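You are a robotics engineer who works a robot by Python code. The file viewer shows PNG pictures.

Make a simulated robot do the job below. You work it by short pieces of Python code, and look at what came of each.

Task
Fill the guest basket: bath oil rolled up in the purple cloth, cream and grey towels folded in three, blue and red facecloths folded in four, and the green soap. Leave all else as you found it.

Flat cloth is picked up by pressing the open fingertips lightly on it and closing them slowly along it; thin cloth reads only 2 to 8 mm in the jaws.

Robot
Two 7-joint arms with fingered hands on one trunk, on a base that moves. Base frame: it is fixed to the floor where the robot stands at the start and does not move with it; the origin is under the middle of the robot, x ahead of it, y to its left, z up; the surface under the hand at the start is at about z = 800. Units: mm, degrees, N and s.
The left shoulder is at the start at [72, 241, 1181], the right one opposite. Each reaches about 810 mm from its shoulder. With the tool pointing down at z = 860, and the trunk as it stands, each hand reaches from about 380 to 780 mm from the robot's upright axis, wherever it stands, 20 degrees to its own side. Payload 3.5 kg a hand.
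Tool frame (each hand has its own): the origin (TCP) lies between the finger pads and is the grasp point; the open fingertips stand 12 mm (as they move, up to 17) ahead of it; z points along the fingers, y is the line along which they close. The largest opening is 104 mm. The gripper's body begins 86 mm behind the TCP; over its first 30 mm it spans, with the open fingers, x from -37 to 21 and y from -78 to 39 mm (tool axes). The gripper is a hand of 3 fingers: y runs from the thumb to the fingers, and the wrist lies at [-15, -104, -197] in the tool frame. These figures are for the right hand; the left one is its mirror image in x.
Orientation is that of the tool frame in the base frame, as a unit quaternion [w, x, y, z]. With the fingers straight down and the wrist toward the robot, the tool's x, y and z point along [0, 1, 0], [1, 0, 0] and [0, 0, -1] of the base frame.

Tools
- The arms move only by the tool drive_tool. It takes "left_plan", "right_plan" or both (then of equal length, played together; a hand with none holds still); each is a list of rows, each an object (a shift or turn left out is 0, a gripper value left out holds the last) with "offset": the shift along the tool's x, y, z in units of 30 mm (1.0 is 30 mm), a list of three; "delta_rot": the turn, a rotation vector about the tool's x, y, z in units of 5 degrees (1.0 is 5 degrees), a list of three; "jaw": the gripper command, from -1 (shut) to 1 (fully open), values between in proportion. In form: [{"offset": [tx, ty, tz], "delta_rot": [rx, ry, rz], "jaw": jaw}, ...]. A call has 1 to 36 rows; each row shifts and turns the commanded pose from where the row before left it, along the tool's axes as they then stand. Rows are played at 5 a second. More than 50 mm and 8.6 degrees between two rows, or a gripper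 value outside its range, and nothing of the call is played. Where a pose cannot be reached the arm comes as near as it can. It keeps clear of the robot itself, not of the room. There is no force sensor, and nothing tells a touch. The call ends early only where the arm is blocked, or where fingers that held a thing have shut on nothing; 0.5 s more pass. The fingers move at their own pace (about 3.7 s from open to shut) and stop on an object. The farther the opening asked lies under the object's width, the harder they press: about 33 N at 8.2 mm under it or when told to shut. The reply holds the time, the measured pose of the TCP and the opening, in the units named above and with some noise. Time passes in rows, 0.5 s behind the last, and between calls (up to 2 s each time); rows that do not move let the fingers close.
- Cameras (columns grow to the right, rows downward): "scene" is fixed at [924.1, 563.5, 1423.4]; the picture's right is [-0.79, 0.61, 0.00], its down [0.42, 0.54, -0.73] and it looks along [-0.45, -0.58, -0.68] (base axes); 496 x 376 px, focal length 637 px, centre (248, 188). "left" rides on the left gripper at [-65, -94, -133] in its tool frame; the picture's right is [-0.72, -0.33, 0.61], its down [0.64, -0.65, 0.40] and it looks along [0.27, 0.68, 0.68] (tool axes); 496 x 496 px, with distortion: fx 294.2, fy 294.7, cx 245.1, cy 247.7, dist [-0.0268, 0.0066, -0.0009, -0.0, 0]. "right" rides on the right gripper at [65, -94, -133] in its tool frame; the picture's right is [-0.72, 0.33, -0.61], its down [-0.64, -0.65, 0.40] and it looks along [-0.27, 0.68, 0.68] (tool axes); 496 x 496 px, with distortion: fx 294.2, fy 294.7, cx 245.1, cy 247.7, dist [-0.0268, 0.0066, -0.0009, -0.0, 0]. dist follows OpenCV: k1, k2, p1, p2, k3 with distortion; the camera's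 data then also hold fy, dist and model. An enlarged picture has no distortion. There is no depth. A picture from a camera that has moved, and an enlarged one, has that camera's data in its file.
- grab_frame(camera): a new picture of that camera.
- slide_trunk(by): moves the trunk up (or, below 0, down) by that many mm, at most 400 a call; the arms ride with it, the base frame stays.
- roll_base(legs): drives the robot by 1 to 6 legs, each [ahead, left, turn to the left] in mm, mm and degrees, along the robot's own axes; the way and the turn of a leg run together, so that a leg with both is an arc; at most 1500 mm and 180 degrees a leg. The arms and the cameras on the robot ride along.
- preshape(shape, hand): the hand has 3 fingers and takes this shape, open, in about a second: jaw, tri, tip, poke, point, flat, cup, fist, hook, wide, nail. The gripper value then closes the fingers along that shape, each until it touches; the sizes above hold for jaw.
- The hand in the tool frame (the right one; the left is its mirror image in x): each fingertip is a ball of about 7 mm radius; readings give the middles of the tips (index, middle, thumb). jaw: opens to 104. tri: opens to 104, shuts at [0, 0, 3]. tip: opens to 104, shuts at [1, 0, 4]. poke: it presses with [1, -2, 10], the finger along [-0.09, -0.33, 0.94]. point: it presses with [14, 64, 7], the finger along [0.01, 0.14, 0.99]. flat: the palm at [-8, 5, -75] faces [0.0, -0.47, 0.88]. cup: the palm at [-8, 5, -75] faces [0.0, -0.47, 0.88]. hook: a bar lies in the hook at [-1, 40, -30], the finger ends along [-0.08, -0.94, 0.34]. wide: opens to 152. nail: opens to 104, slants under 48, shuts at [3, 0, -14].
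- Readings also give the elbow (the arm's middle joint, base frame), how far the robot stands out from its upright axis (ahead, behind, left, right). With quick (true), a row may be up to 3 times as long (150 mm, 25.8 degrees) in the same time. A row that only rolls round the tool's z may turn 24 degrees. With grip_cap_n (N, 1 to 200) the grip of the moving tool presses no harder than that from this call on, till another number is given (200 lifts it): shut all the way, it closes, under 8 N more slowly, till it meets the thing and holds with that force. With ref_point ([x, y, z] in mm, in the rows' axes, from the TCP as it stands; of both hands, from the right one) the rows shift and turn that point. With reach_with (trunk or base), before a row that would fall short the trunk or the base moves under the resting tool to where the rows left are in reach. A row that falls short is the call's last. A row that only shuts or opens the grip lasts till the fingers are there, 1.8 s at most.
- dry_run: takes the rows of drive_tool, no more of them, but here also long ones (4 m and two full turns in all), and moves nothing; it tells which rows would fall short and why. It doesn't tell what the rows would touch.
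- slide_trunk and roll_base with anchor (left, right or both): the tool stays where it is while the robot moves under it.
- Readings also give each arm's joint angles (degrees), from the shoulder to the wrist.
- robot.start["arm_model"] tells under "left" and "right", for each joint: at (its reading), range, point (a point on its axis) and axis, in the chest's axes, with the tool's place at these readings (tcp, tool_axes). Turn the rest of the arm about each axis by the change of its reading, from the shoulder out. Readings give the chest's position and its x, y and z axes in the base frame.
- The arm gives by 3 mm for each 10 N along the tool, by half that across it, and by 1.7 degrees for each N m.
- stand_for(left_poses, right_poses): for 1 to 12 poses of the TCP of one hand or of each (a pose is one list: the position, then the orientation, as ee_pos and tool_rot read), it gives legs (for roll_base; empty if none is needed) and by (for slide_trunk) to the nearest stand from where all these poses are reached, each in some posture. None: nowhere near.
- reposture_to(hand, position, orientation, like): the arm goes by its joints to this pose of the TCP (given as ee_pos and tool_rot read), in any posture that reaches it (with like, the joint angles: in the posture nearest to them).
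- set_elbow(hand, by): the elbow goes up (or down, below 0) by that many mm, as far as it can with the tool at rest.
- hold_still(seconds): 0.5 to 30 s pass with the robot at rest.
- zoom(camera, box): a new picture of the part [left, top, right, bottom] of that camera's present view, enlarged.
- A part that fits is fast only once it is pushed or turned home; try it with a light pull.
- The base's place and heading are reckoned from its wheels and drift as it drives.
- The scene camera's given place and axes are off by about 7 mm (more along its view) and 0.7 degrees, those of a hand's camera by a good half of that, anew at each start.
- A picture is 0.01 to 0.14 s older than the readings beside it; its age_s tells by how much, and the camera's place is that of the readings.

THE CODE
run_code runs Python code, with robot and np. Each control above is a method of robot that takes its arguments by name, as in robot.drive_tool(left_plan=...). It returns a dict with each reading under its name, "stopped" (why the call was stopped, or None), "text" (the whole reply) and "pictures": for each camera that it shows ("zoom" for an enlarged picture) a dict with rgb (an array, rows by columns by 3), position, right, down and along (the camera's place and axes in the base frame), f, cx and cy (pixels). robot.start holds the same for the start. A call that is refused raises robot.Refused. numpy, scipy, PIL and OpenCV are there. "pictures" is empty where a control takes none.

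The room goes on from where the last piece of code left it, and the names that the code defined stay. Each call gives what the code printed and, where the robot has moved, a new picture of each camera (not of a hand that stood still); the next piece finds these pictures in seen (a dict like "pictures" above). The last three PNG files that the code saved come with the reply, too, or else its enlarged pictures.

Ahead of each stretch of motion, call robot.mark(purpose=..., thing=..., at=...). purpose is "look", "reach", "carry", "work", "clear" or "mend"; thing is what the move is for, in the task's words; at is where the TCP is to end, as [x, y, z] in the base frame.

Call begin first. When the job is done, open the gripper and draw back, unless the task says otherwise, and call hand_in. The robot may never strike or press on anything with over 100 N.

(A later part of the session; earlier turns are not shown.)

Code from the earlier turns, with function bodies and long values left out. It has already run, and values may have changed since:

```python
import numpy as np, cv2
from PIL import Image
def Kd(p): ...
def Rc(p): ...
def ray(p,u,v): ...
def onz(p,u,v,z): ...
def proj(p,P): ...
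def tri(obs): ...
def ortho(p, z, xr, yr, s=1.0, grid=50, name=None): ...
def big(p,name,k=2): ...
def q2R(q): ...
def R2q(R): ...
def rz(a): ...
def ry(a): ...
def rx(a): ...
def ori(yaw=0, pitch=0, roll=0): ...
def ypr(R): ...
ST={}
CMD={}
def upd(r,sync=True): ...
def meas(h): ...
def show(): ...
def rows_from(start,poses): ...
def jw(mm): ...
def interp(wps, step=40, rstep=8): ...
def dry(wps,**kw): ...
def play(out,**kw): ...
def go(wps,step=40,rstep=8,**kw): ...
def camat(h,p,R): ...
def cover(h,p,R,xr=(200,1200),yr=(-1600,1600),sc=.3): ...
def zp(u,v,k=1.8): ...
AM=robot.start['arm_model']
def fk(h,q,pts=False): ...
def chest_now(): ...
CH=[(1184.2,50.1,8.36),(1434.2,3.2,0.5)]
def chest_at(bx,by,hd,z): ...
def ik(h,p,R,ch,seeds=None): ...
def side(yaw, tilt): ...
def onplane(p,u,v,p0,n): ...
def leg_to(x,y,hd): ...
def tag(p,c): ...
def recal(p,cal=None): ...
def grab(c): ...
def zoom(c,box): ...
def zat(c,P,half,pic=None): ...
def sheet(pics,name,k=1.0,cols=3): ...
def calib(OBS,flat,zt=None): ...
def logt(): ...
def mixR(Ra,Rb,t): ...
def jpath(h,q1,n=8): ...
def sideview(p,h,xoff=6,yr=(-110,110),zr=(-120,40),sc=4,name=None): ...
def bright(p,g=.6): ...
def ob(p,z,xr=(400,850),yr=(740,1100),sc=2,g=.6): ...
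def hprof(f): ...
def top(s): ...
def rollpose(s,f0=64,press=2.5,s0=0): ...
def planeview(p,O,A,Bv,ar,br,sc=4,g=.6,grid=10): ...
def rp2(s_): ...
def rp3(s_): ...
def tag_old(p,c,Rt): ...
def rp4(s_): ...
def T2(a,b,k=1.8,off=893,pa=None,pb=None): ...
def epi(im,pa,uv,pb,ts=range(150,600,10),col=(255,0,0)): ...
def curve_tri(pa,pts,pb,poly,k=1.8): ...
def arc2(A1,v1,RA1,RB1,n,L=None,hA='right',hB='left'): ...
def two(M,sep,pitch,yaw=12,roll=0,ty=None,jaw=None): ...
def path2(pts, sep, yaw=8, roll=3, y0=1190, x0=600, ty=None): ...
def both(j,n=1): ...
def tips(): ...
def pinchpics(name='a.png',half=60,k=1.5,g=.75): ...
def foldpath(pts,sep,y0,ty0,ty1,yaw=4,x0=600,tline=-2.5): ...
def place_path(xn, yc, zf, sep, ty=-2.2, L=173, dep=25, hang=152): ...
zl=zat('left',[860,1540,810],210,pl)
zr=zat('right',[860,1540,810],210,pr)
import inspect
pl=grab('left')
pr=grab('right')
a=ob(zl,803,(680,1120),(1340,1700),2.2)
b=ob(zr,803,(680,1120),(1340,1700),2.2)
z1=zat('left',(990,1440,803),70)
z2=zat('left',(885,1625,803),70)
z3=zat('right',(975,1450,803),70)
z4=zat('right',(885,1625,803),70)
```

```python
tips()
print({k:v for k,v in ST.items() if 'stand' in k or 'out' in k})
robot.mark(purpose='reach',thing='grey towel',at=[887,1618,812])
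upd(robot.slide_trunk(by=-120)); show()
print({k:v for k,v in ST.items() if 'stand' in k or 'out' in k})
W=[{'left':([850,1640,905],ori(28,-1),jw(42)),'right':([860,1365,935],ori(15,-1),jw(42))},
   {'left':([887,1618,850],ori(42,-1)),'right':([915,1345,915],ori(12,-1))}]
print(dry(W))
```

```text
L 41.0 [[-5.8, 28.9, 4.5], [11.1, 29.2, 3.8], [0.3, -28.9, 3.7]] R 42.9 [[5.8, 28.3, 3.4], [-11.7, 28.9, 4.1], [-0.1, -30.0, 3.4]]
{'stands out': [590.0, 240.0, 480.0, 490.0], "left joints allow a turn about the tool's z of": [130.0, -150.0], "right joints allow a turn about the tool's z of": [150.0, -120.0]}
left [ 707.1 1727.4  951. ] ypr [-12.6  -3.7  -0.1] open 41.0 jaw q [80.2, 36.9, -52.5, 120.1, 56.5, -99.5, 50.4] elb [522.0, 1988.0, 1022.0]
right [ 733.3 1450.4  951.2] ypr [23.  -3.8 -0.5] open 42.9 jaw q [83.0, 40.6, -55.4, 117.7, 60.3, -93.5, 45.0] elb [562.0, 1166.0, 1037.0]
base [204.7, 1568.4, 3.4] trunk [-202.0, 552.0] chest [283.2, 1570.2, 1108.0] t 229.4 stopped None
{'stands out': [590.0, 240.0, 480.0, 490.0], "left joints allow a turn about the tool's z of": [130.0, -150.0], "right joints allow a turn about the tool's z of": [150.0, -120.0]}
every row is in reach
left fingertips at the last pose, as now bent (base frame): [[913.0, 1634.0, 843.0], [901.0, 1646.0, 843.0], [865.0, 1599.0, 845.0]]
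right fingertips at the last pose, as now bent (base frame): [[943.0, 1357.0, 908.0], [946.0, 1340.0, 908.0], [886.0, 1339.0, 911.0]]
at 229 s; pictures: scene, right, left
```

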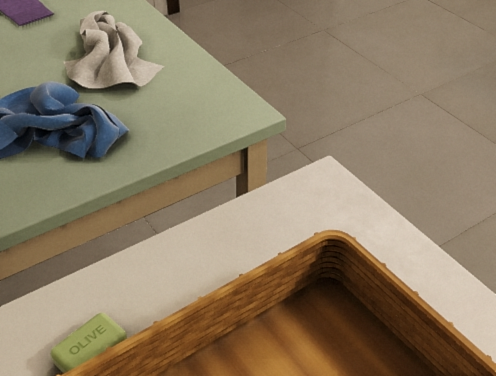

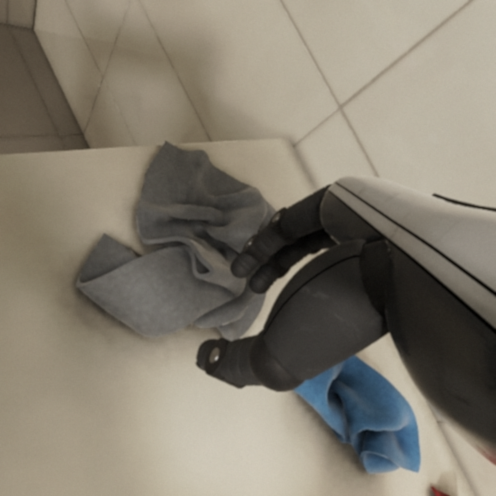

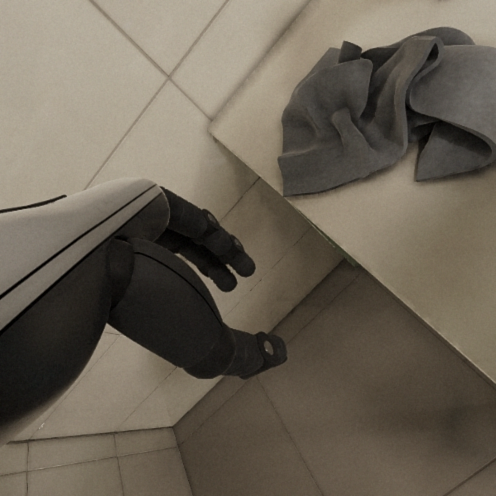

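```python
W=[{'left':([850,1640,905],ori(28,-1),jw(42)),'right':([860,1385,935],ori(15,-1),jw(42))},
   {'left':([887,1618,845],ori(42,-1)),'right':([915,1365,910],ori(12,-1))}]
go(W); show()
g2=zat('left',(890,1625,803),70); g1=zat('right',(985,1440,810),80)
a=ob(g2,804,(830,950),(1570,1690),6); b=ob(g1,804,(920,1040),(1380,1500),6)
Image.fromarray(np.hstack([a,b])).save('a.png')
sheet([bright(g2,.7),bright(g1,.7)],'b.png',1.6,2)
```

```text
left [ 887.1 1619.2  843.7] ypr [42.1 -1.1  0.3] open 41.0 jaw q [92.2, -14.4, -77.6, 31.3, 36.1, -85.6, 85.2] elb [577.0, 1726.0, 1057.0]
right [ 915.9 1365.8  908.3] ypr [12.1 -1.   0.4] open 42.2 jaw q [84.5, 33.2, -55.5, 71.7, 54.4, -73.5, 21.6] elb [582.0, 1201.0, 1036.0]
base [204.8, 1568.4, 3.4] trunk [-202.0, 552.0] chest [283.8, 1570.4, 1107.5] t 231.6 stopped None
at 232 s; pictures: scene, right, left, a.png, b.png
```

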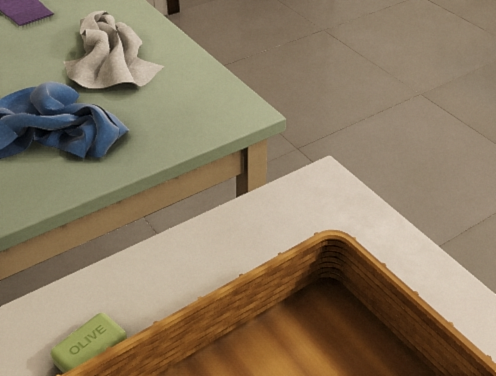

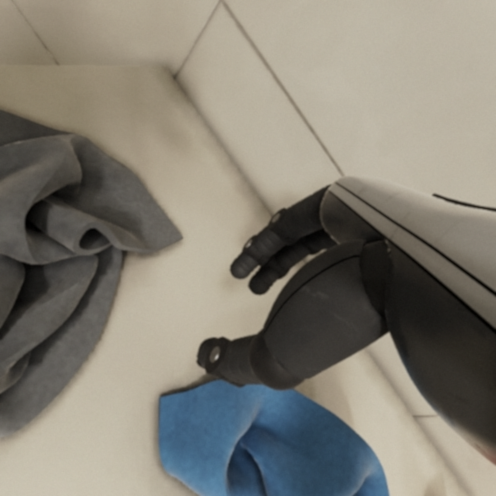

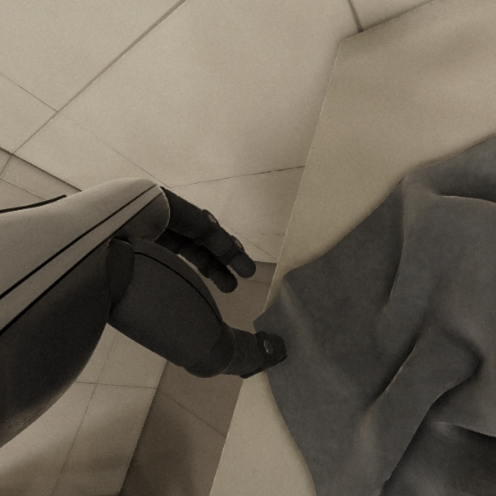

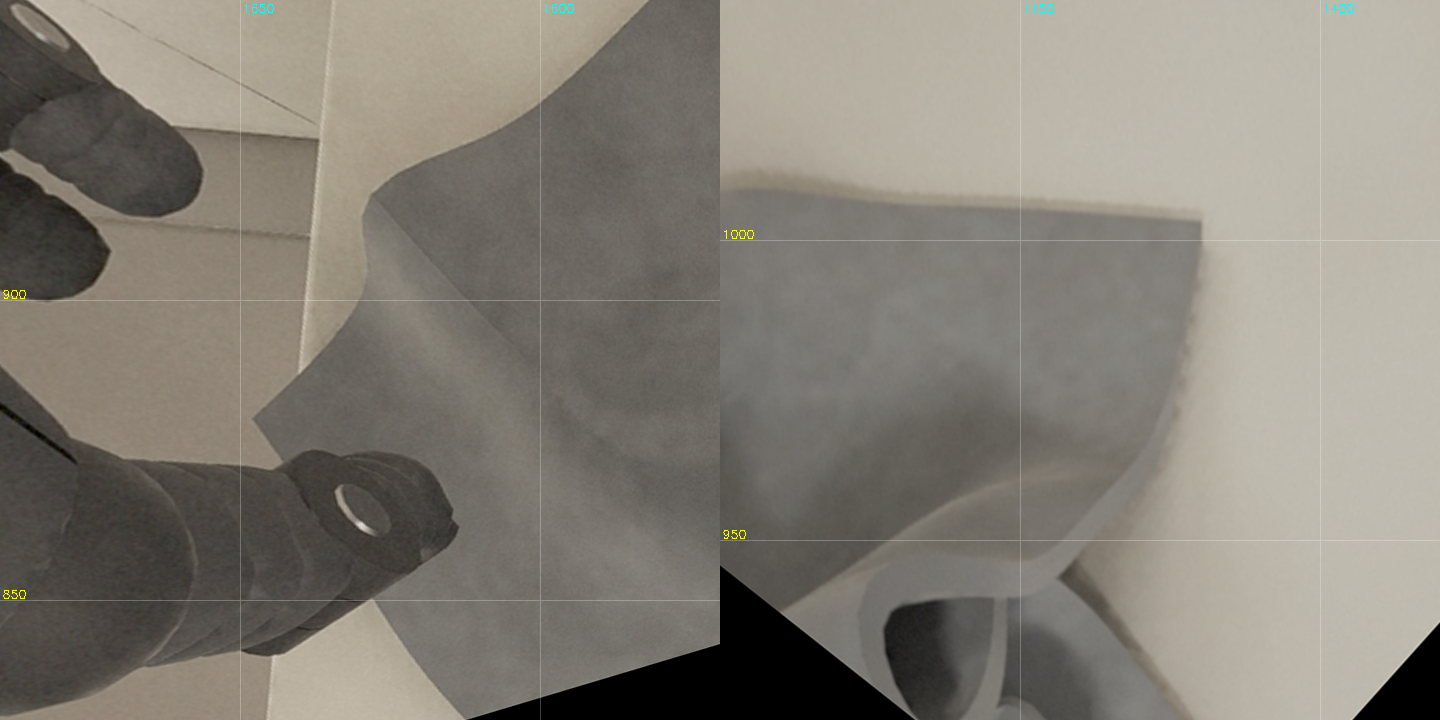

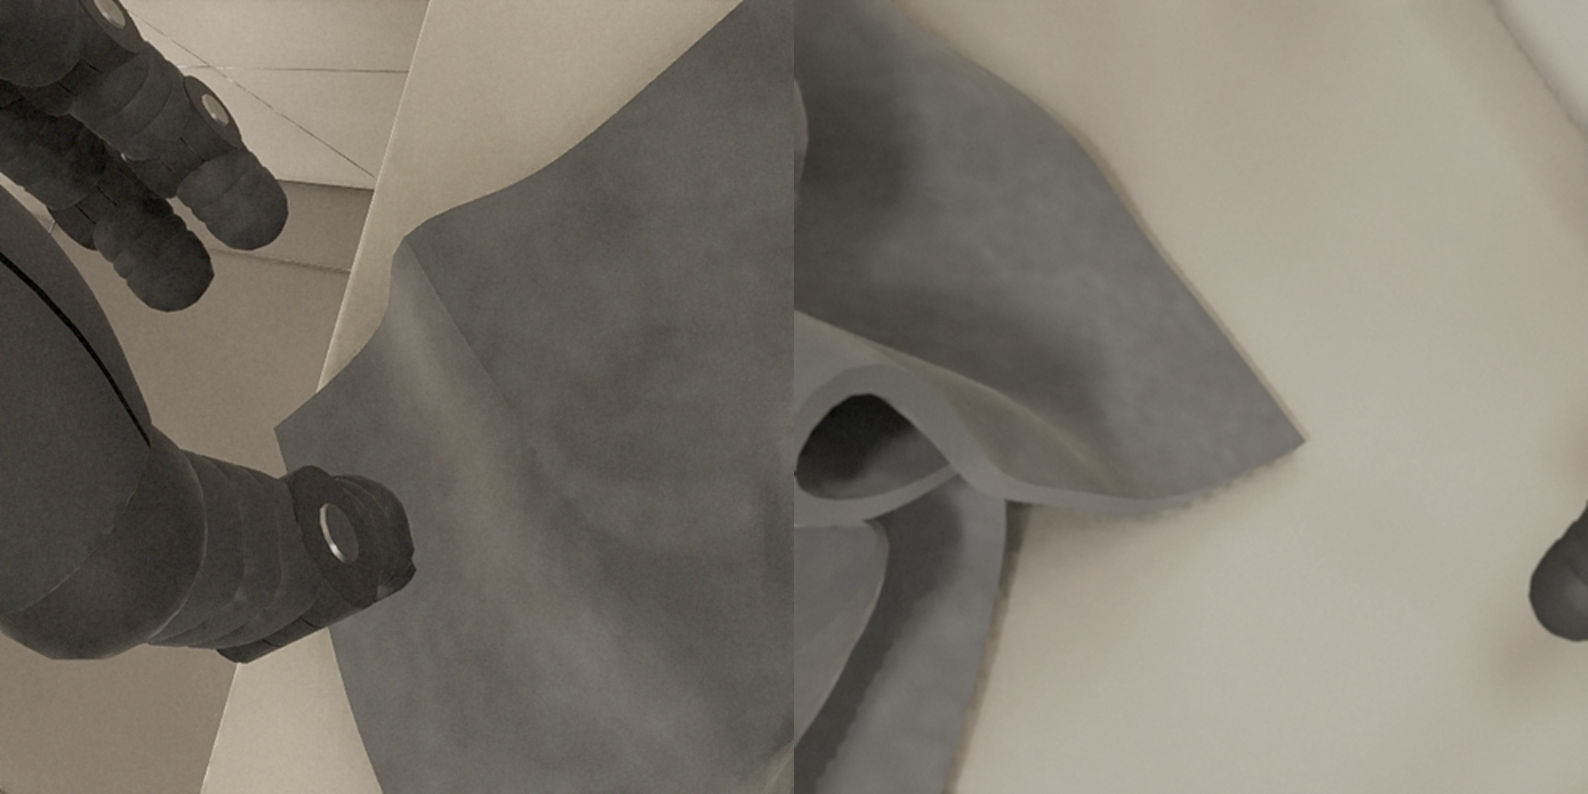

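```python
n=np.array([np.cos(np.radians(44)),np.sin(np.radians(44)),0]); E=np.array([895.5,1633.5,0])
P=E-18*n
robot.mark(purpose='reach',thing='grey towel',at=[float(P[0]),float(P[1]),812])
off=meas('left')[0]-CMD['left'][0]; print(off)
P=P-np.array([off[0],off[1],0])*.7
go([{'left':(P+[0,0,822],ori(44,-1))},{'left':(P+[0,0,812.6],None),'step':6}],grip_cap_n=16)
print(meas('left')[0]); tips()
sheet([bright(zat('left',meas('left')[0],60),.7)],'a.png',1.6,1)
```

```text
[ 0.1  1.2 -1.3]
[ 882.8 1620.9  813.4]
L 41.0 [[-6.3, 28.6, 4.5], [10.6, 28.0, 4.0], [0.4, -28.5, 2.7]] R 42.2 [[5.9, 28.9, 4.0], [-10.2, 27.5, 3.5], [0.1, -30.1, 2.9]]
at 233 s; pictures: scene, left, a.png
```

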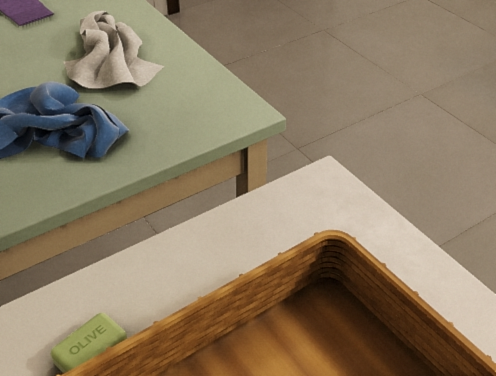

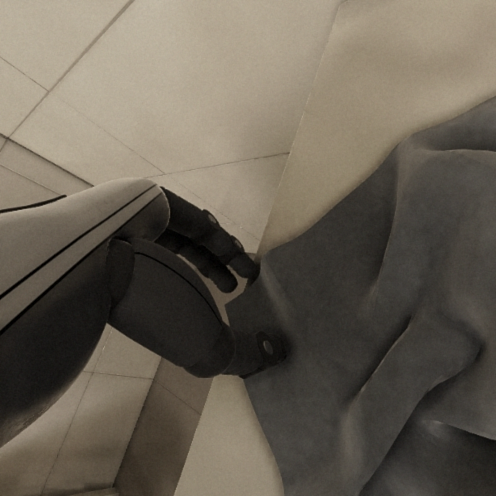

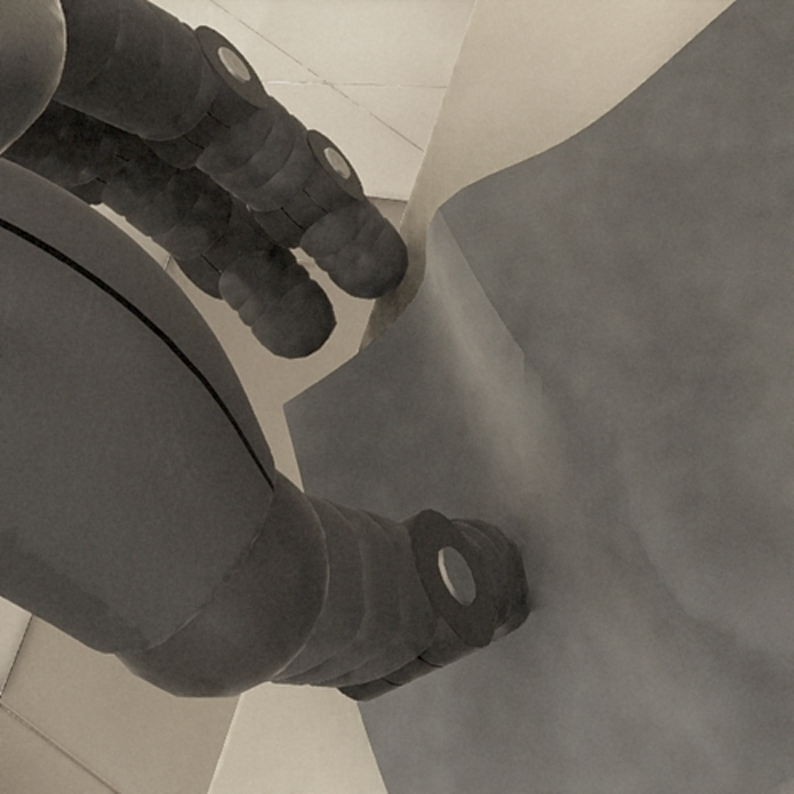

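```python
p=CMD['left'][0]
go([{'left':(p+[0,0,-.6]-2*n,None,jw(35))},{'left':(p+[0,0,-.6]-4*n,None,jw(28))},{'left':(None,None,-1)},{'left':(None,None,-1),'n':2}],grip_cap_n=16)
print(meas('left')[0]); tips()
sheet([bright(zat('left',meas('left')[0],60),.6)],'a.png',1.6,1)
```

```text
[ 879.9 1618.6  810.9]
L 18.2 [[-6.0, 11.6, 1.9], [10.2, 13.2, 2.2], [-0.6, -6.3, -0.2]] R 42.2 [[5.9, 28.9, 4.0], [-10.2, 27.5, 3.5], [0.1, -30.1, 2.9]]
at 234 s; pictures: scene, left, a.png
```

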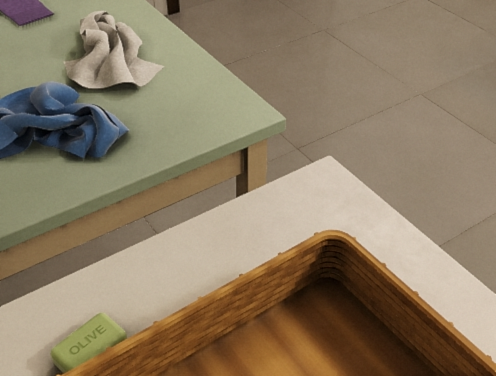

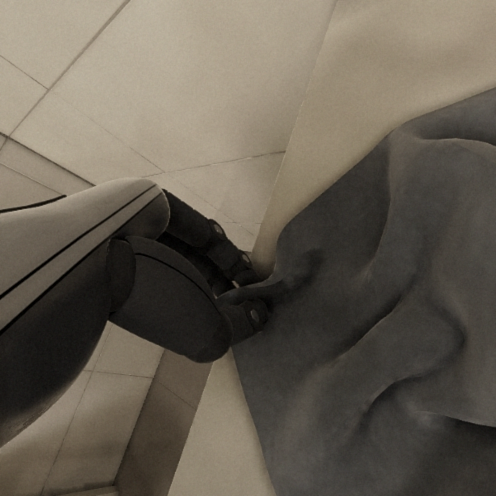

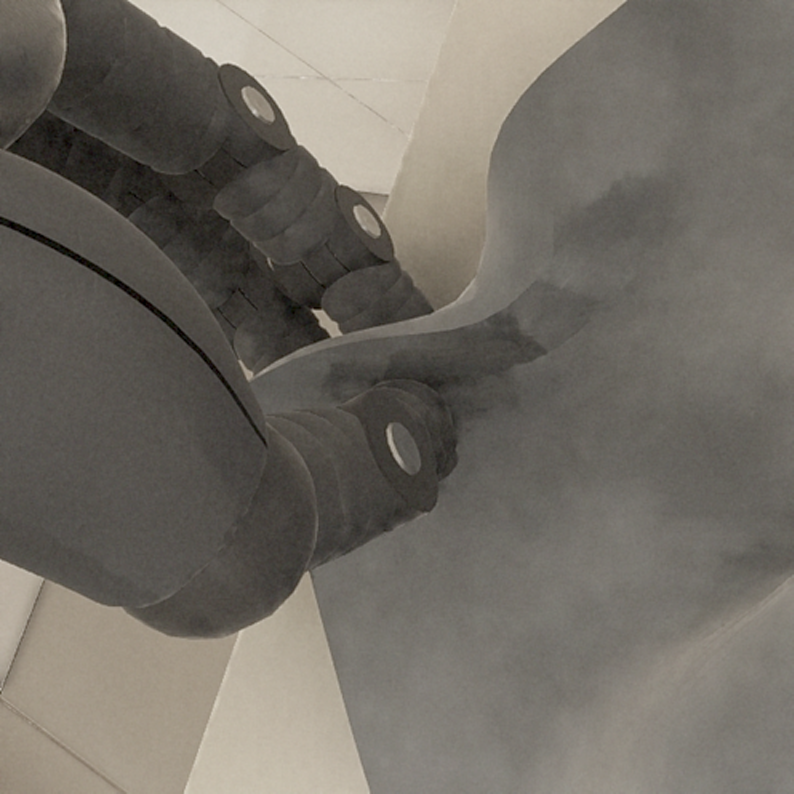

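```python
robot.mark(purpose='reach',thing='grey towel',at=[986,1443,812])
W=[{'left':([886,1626,826],ori(34,2)),'right':([930,1378,900],ori(10,-1)),'step':14},
   {'left':([905,1655,850],ori(2,5)),'right':([972,1420,868],ori(4,-1)),'step':20},
   {'left':([908,1660,853],ori(-4,5)),'right':([987,1443,838],ori(2,-1)),'step':20}]
print(dry(W))
go(W); show(); tips()
g1=zat('right',(985,1440,805),70)
b=ob(g1,804,(920,1040),(1380,1500),6)
Image.fromarray(b).save('a.png')
pinchpics('b.png')
```

```text
every row is in reach
left fingertips at the last pose, as now bent (base frame): [[919.0, 1654.0, 850.0], [922.0, 1671.0, 850.0], [901.0, 1660.0, 851.0]]
right fingertips at the last pose, as now bent (base frame): [[1015.0, 1451.0, 832.0], [1015.0, 1434.0, 832.0], [958.0, 1443.0, 834.0]]
left [ 908.6 1661.3  850.7] ypr [-4.1  4.8  0.3] open 8.4 jaw q [91.1, 13.5, -82.5, 65.1, 45.9, -60.9, 52.1] elb [581.0, 1871.0, 1047.0]
right [ 987.1 1443.7  835.7] ypr [ 2.1 -1.1  0.1] open 42.2 jaw q [91.1, 1.6, -58.2, 18.6, 45.7, -54.0, 19.1] elb [615.0, 1364.0, 1058.0]
base [204.8, 1568.4, 3.4] trunk [-202.0, 552.0] chest [283.7, 1570.2, 1107.9] t 236.6 stopped None
L 8.4 [[-6.3, 10.3, 4.3], [11.1, 8.6, 3.7], [-3.1, -5.8, 0.7]] R 42.2 [[5.9, 28.9, 4.0], [-10.2, 27.5, 3.5], [0.1, -30.1, 2.9]]
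at 237 s; pictures: scene, right, left, a.png, b.png
```

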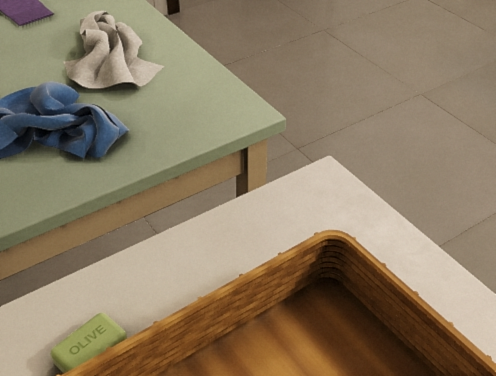

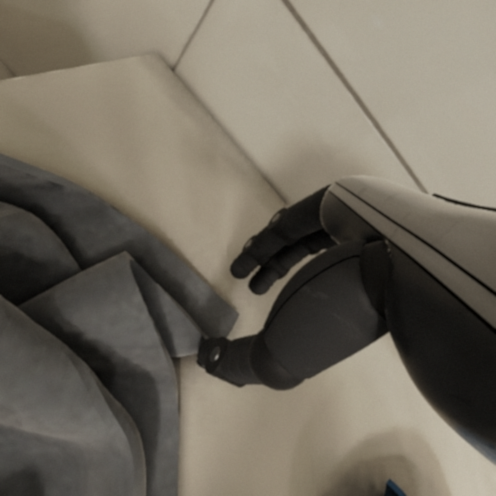

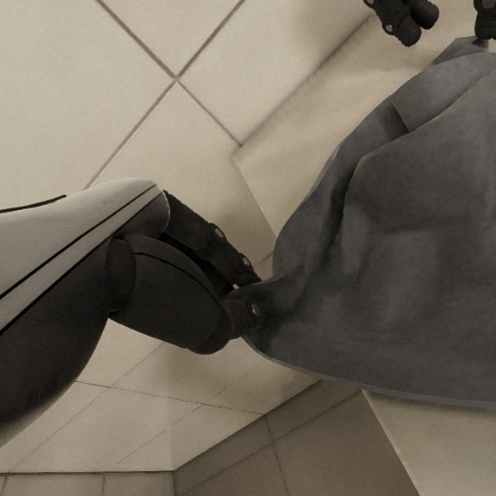

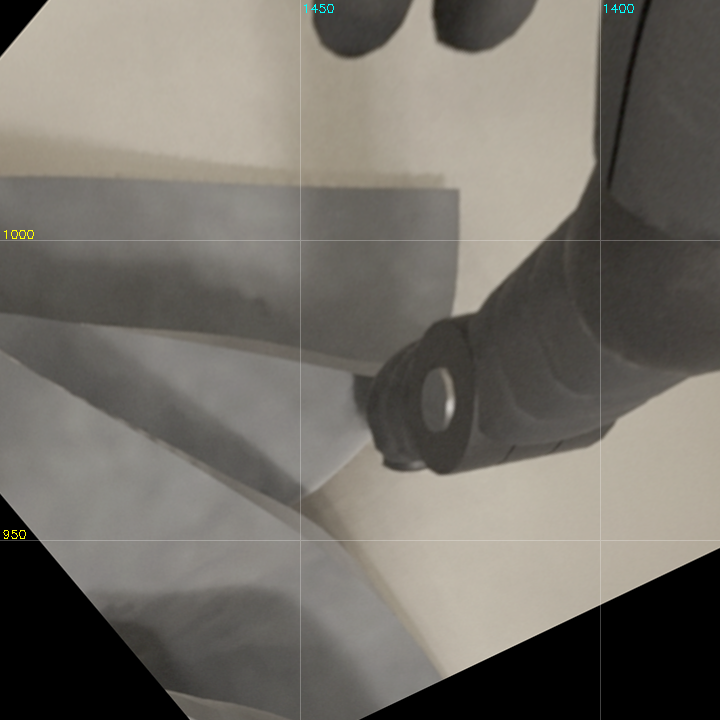

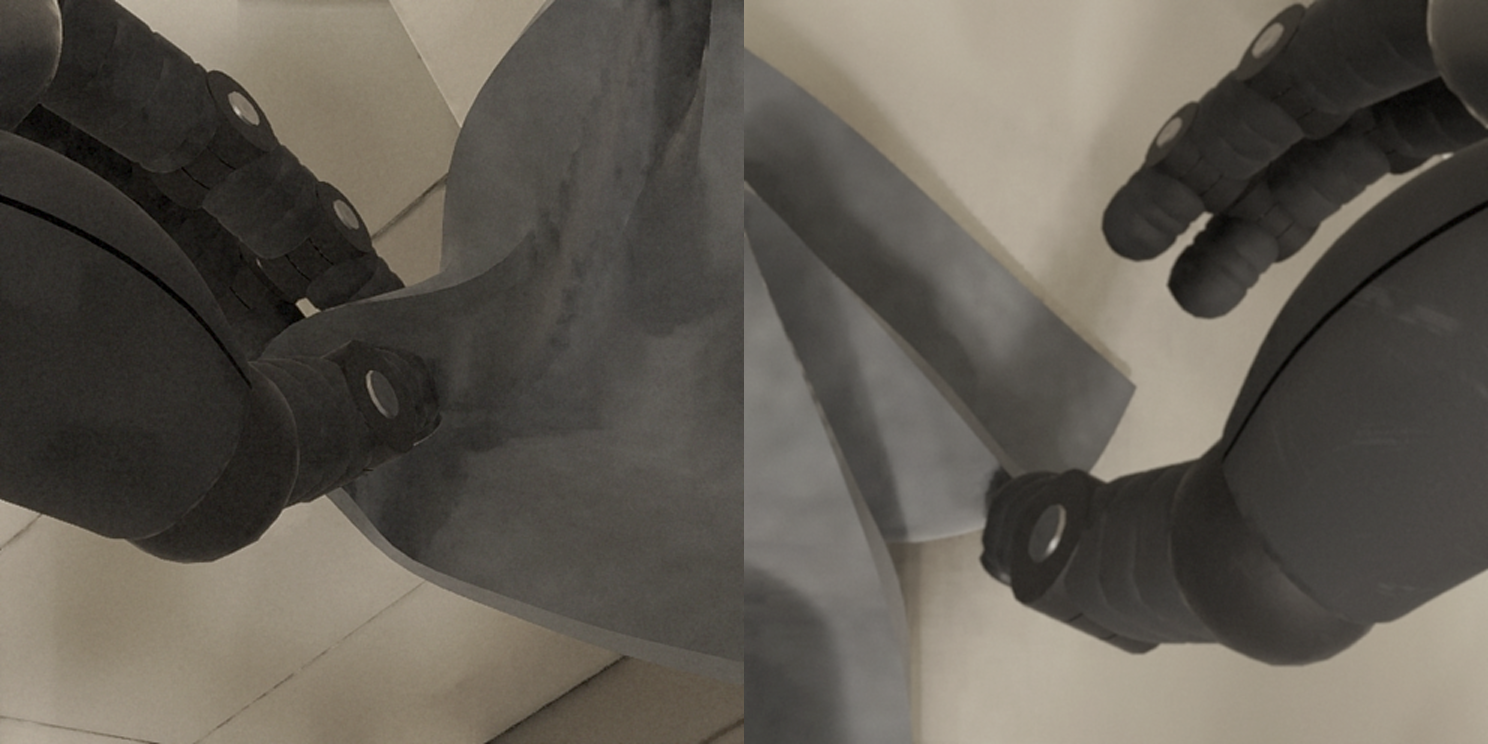

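```python
gl=zat('left',(985,1445,815),60); gr=zat('right',(985,1450,812),55)
sheet([bright(gl,.6),bright(gr,.6)],'a.png',1.8,2)
print(gl['position'],gr['position'])
```

```text
[ 796.50078016 1603.70707568  977.09355779] [ 896.18682021 1505.24437109  969.73799933]
at 237 s; pictures: a.png
```

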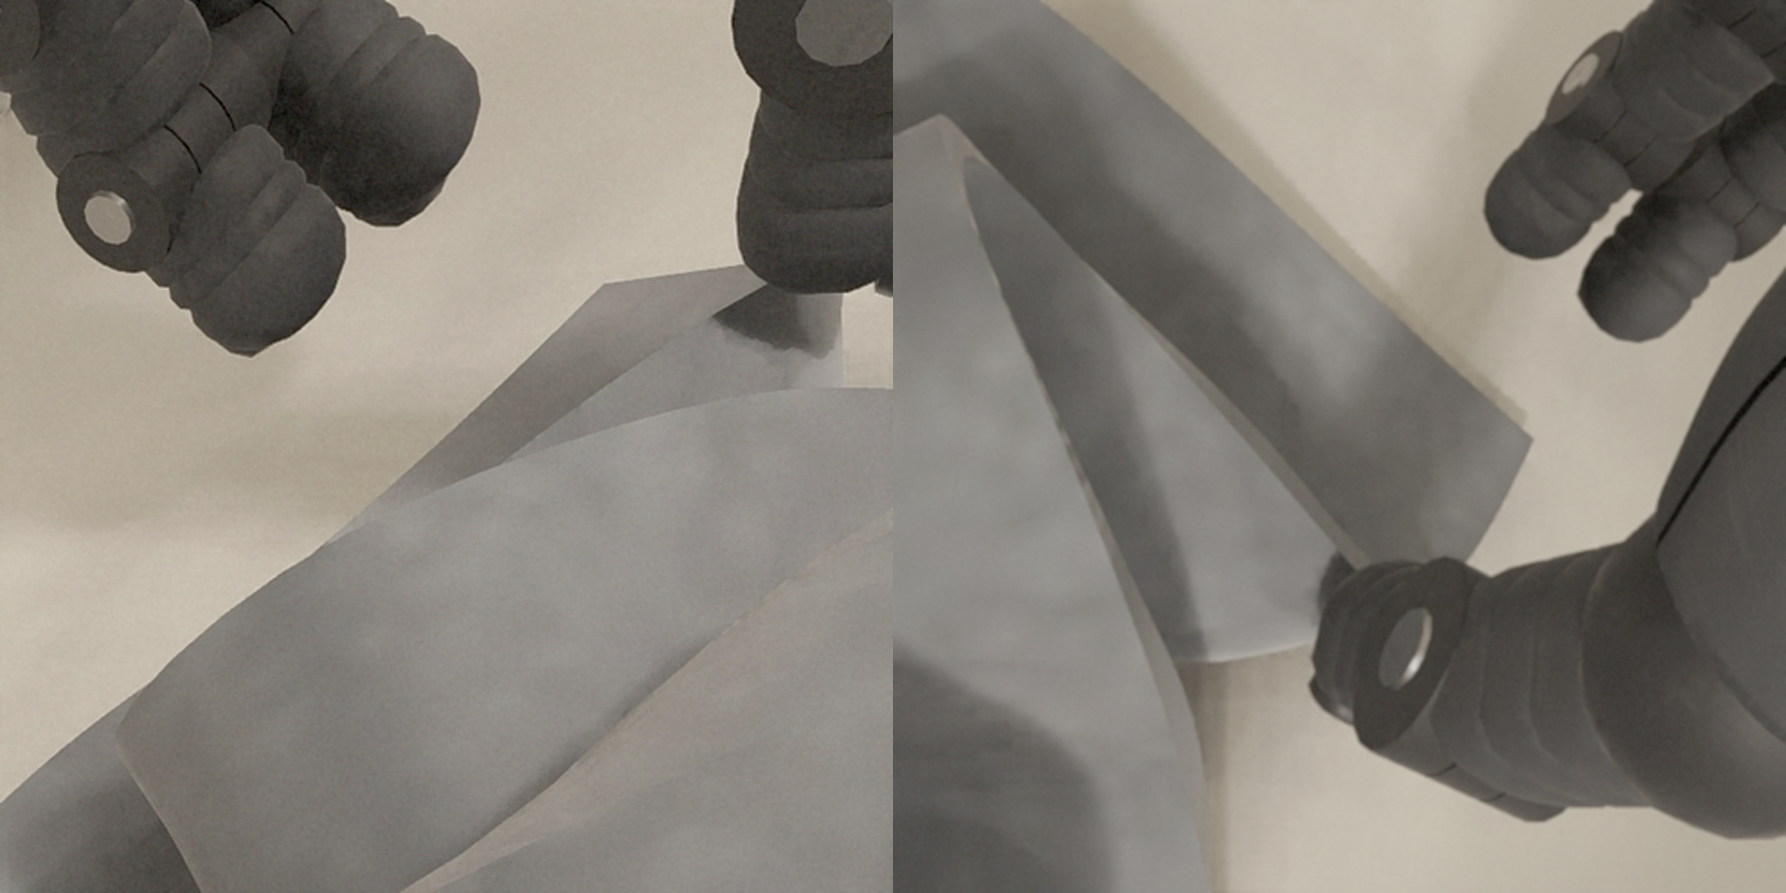

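```python
print(tri([(gl,*zp(605,284)),(gr,*zp(1533-893,438))]))
print('hem'); curve_tri(gl,[(560,325),(500,383),(440,440),(380,497)],gr,[(1533-893,438),(1400-893,318),(1250-893,180),(1100-893,47),(1040-893,0)])
print('crest'); curve_tri(gl,[(760,288),(715,317),(620,380),(510,458)],gr,[(1420-893,620),(1368-893,562),(1250-893,435),(1100-893,275),(945-893,115)])
print(onz(gr,*zp(1250-893,660),804),onz(gr,*zp(1250-893,660),812))
```

```text
(array([1008.92003937, 1423.59153059,  803.81551521]), [0.1, 0.1])
hem
(560, 325) [1008.2 1430.   804.8] 0.3
(500, 383) [1008.6 1437.4  804.6] 0.3
(440, 440) [1008.7 1445.1  804.8] 0.1
(380, 497) [1008.7 1453.   805. ] 0.4
crest
(760, 288) [ 969.4 1443.6  823.1] 0.3
(715, 317) [ 969.2 1448.3  824.5] 0.4
(620, 380) [ 969.3 1457.8  826.9] 0.4
(510, 458) [ 969.8 1468.6  829. ] 0.4
[ 960.81391982 1443.96727158  804.        ] [ 957.69443727 1446.92505312  812.        ]
at 237 s; pictures: none, as the robot has not moved
```

```python
for x in (998,1003,1008):
    print(x,ik('right',(x,1446,812),ori(2,-1),chest_now(),[ST['right_joint angles']]), dry([{'right':([x,1446,812.5],ori(2,-1))}])[:200])
print(AM['right']['range'])
```

```text
998 (9.8, array([ 91.,  -1., -60.,  11.,  48., -47.,  17.]), array([ 612., 1380., 1054.])) right hand would fall short: row 1 (row 1: the arm is stretched; short by 26.0 mm and 0.0 degrees; the last pose is in reach with the trunk moved by -150.0 mm; with reach_with the robot looks for a pl
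1003 (13.4, array([ 90.,  -1., -60.,  11.,  47., -46.,  17.]), array([ 612., 1380., 1054.])) right hand would fall short: row 1 (row 1: the arm is stretched; short by 29.0 mm and 0.0 degrees; the last pose is in reach with the trunk moved by -150.0 mm; with reach_with the robot looks for a pl
1008 (17.1, array([ 90.,  -1., -59.,  11.,  47., -46.,  17.]), array([ 612., 1379., 1053.])) right hand would fall short: row 1 (row 1: the arm is stretched; short by 32.0 mm and 0.0 degrees; the last pose is in reach with the trunk moved by -150.0 mm; with reach_with the robot looks for a pl
[[-66.0, 170.0], [-23.0, 147.0], [-147.0, 147.0], [2.0, 144.0], [-164.0, 164.0], [-115.0, 115.0], [-172.0, 172.0]]
at 237 s; pictures: scene
```

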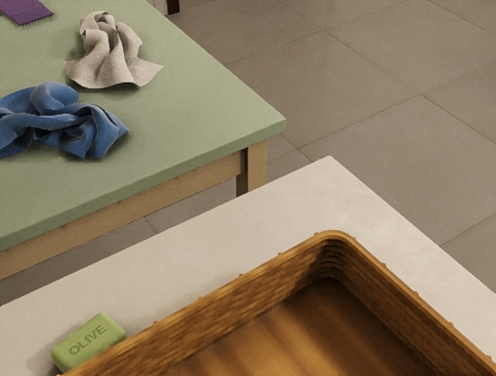

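```python
robot.mark(purpose='reach',thing='grey towel',at=[1004,1446,812])
r=upd(robot.roll_base(legs=[[14,0,7]],anchor='both')); show(); print(r['text'][:300])
gl=zat('left',(985,1445,815),60); gr=zat('right',(985,1450,812),55)
sheet([bright(gl,.6),bright(gr,.6)],'a.png',1.8,2)
Image.fromarray(ob(gr,804.5,(920,1040),(1380,1500),6)).save('b.png')
for x in (1003,1010):
    print(x, dry([{'right':([x,1446,812.5],ori(2,-1))}])[:200])
```

```text
left [ 908.6 1659.5  851. ] ypr [-4.2  4.6  0.3] open 8.0 jaw q [91.8, 1.7, -83.4, 56.1, 47.6, -58.6, 48.3] elb [569.0, 1855.0, 1050.0]
right [ 987.1 1442.1  836.2] ypr [ 2.3 -1.   0.2] open 42.2 jaw q [82.1, 26.0, -59.7, 56.5, 43.3, -65.7, 35.2] elb [642.0, 1287.0, 1018.0]
base [219.0, 1570.0, 10.3] trunk [-202.0, 552.0] chest [296.4, 1581.0, 1107.9] t 238.7 stopped None
clock: 238.7
left_ee_pos: [908.6, 1659.5, 851.0]
left_tool_rot: [0.028, 0.732, 0.68, 0.029]
left_opening: 8.0
left_shape: jaw
left_fingertips: [[-6.3, 10.3, 4.3], [11.4, 8.6, 2.2], [-3.1, -5.8, 0.7]]
left_joint angles: [91.8, 1.7, -83.4, 56.1, 47.6, -58.6, 48.3]
left_elbow: [569.0, 1855.0, 1050.0]
r
1003 every row is in reach
right fingertips at the last pose, as now bent (base frame): [[1030.0, 1453.0, 808.0], [1031.0, 1436.0, 808.0], [974.0, 1445.0, 810.0]]
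1010 every row is in reach
right fingertips at the last pose, as now bent (base frame): [[1037.0, 1453.0, 808.0], [1038.0, 1436.0, 808.0], [981.0, 1445.0, 810.0]]
at 239 s; pictures: scene, a.png, b.png
```

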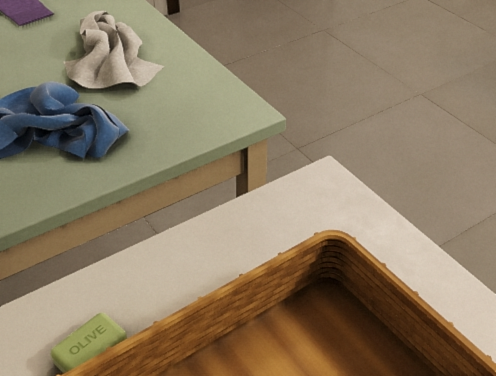

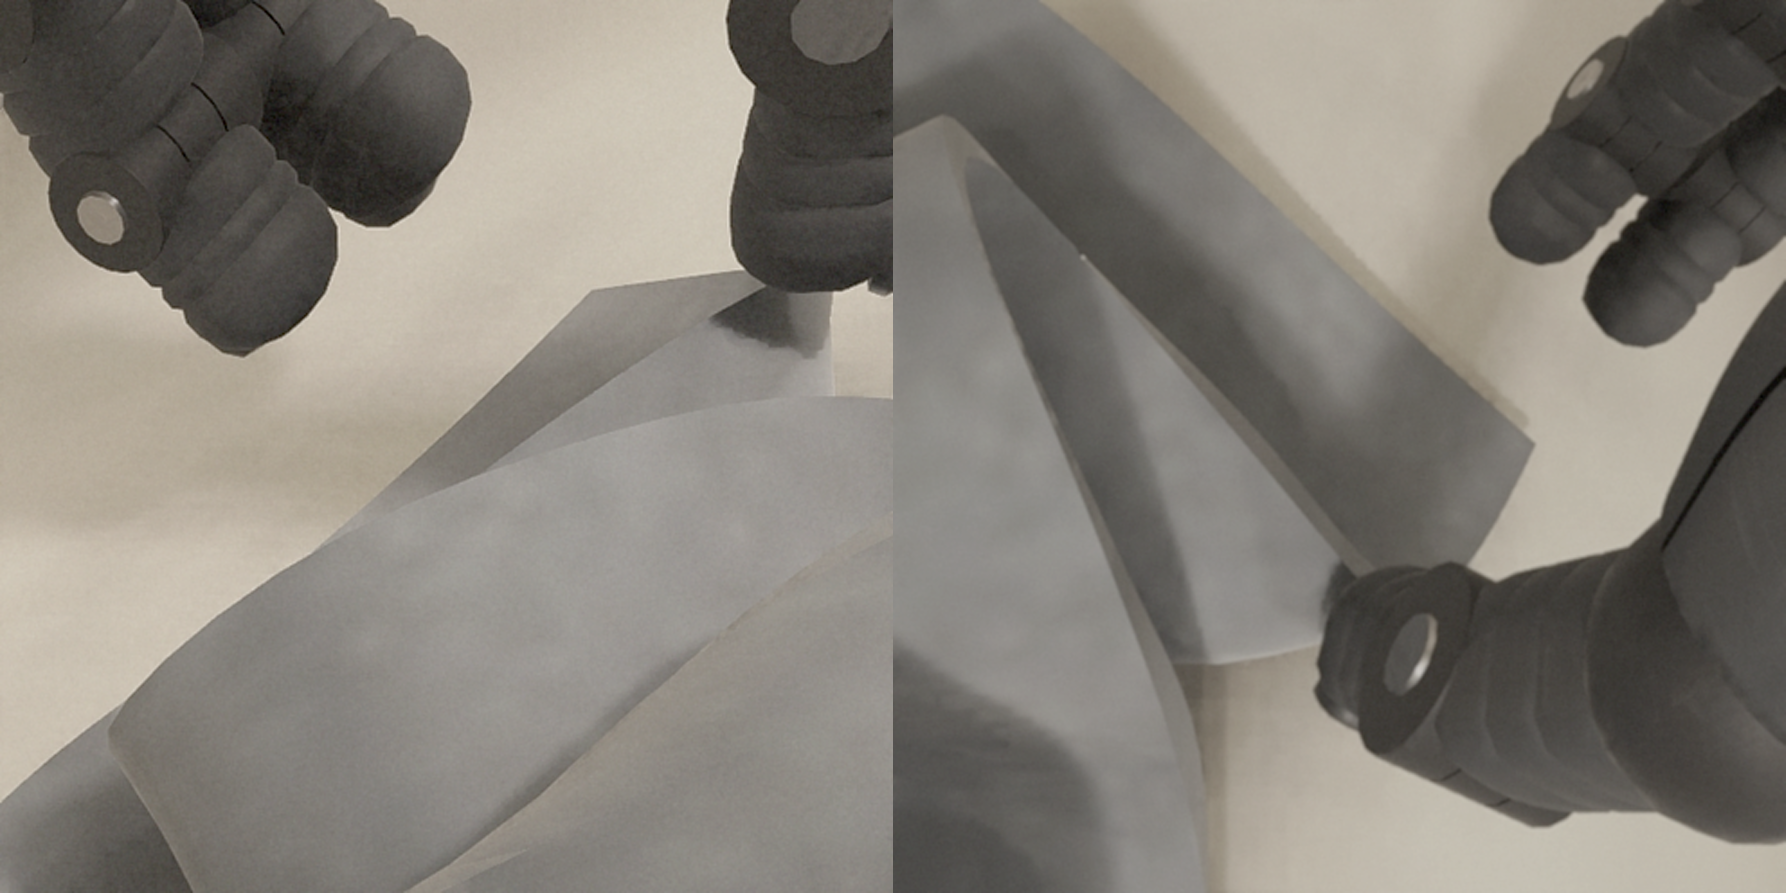

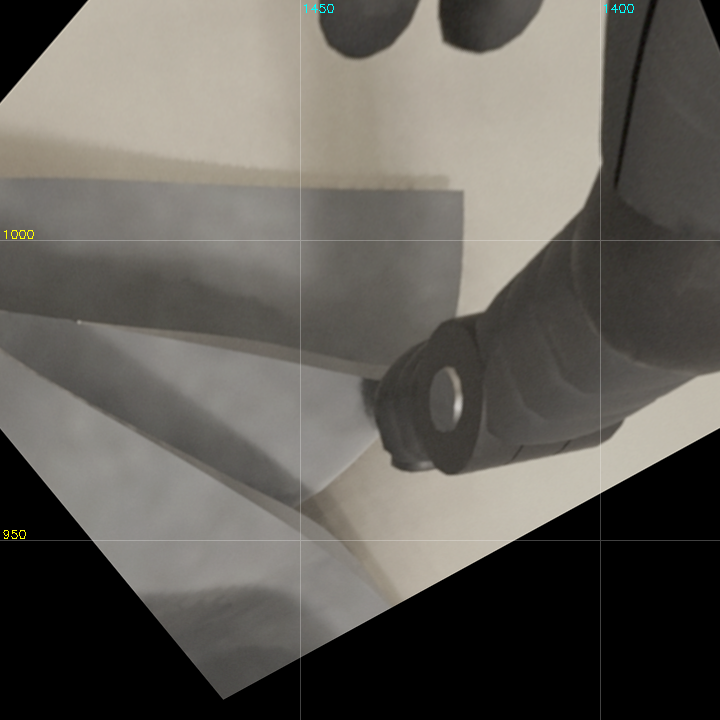

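```python
go([{'right':([1004,1446,838],ori(2,-1))},{'right':([1006,1446,822],None),'step':10},{'right':([1005,1446,813],None),'step':6}])
print(meas('right')[0]); tips()
gl=zat('left',(1000,1445,815),60); gr=zat('right',(1000,1450,812),55)
sheet([bright(gl,.6),bright(gr,.6)],'a.png',1.8,2)
```

```text
[1005.2 1446.4  815.9]
L 8.0 [[-6.3, 10.3, 4.3], [11.4, 8.6, 2.2], [-3.1, -5.8, 0.7]] R 42.6 [[5.9, 28.9, 4.0], [-10.2, 27.5, 3.5], [0.1, -30.1, 2.9]]
at 240 s; pictures: scene, right, a.png
```

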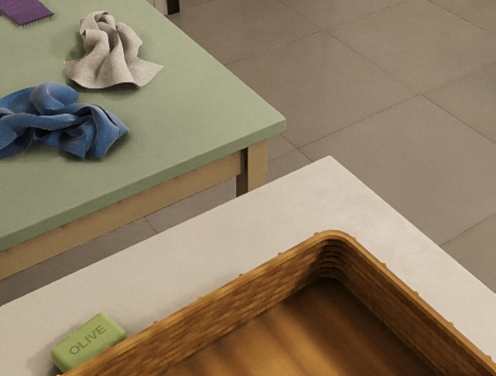

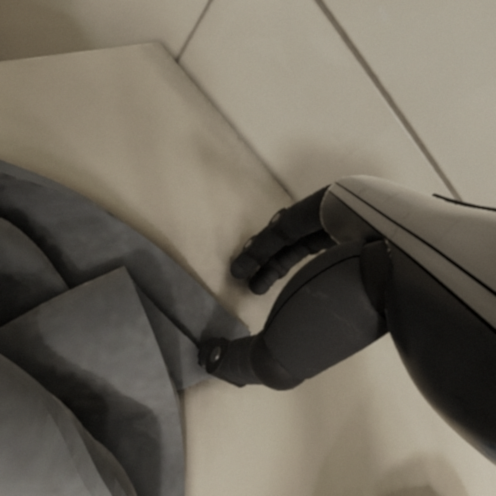

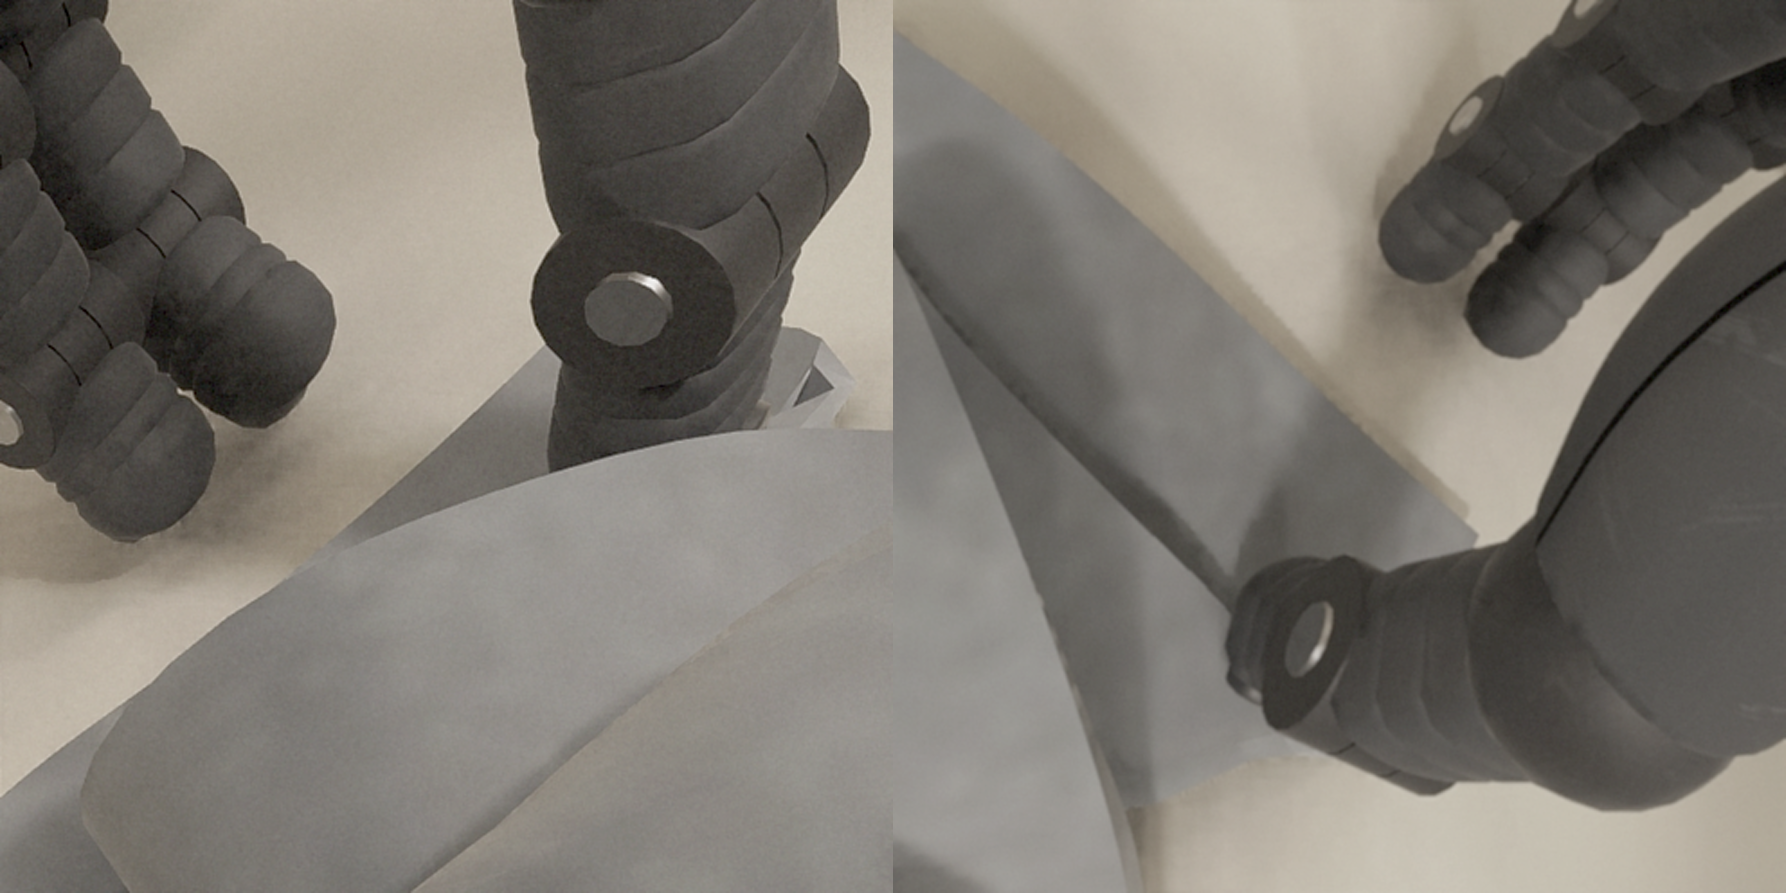

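```python
yw=22; n=np.array([np.cos(np.radians(yw)),np.sin(np.radians(yw)),0]); T=np.array([987.5,1444,0])+30*n
W=[{'right':([1010,1449,824],ori(9,-1))},{'right':(T+[4,0,823],ori(yw,-1))},{'right':(T+[1,0,817],None)},{'right':(T+[0,0,812.5],None)},
   {'left':([935,1657,915],ori(-4,5)),'step':20}]
print(dry(W))
robot.mark(purpose='reach',thing='grey towel',at=[float(T[0]),float(T[1]),812])
go(W)
print(meas('right')[0]); tips()
gl=zat('left',(1005,1455,815),60); gr=zat('right',(1005,1460,812),60)
sheet([bright(gl,.6),bright(gr,.6)],'a.png',1.8,2)
```

```text
every row is in reach
left fingertips at the last pose, as now bent (base frame): [[945.0, 1650.0, 912.0], [945.0, 1668.0, 914.0], [929.0, 1654.0, 914.0]]
right fingertips at the last pose, as now bent (base frame): [[1039.0, 1471.0, 809.0], [1045.0, 1455.0, 809.0], [988.0, 1444.0, 811.0]]
[1014.8 1455.2  814.2]
L 8.0 [[-6.3, 10.3, 4.3], [11.4, 8.6, 2.2], [-3.1, -5.8, 0.7]] R 41.8 [[5.9, 28.9, 4.0], [-10.2, 27.5, 3.5], [0.1, -30.1, 2.9]]
at 243 s; pictures: scene, right, left, a.png
```

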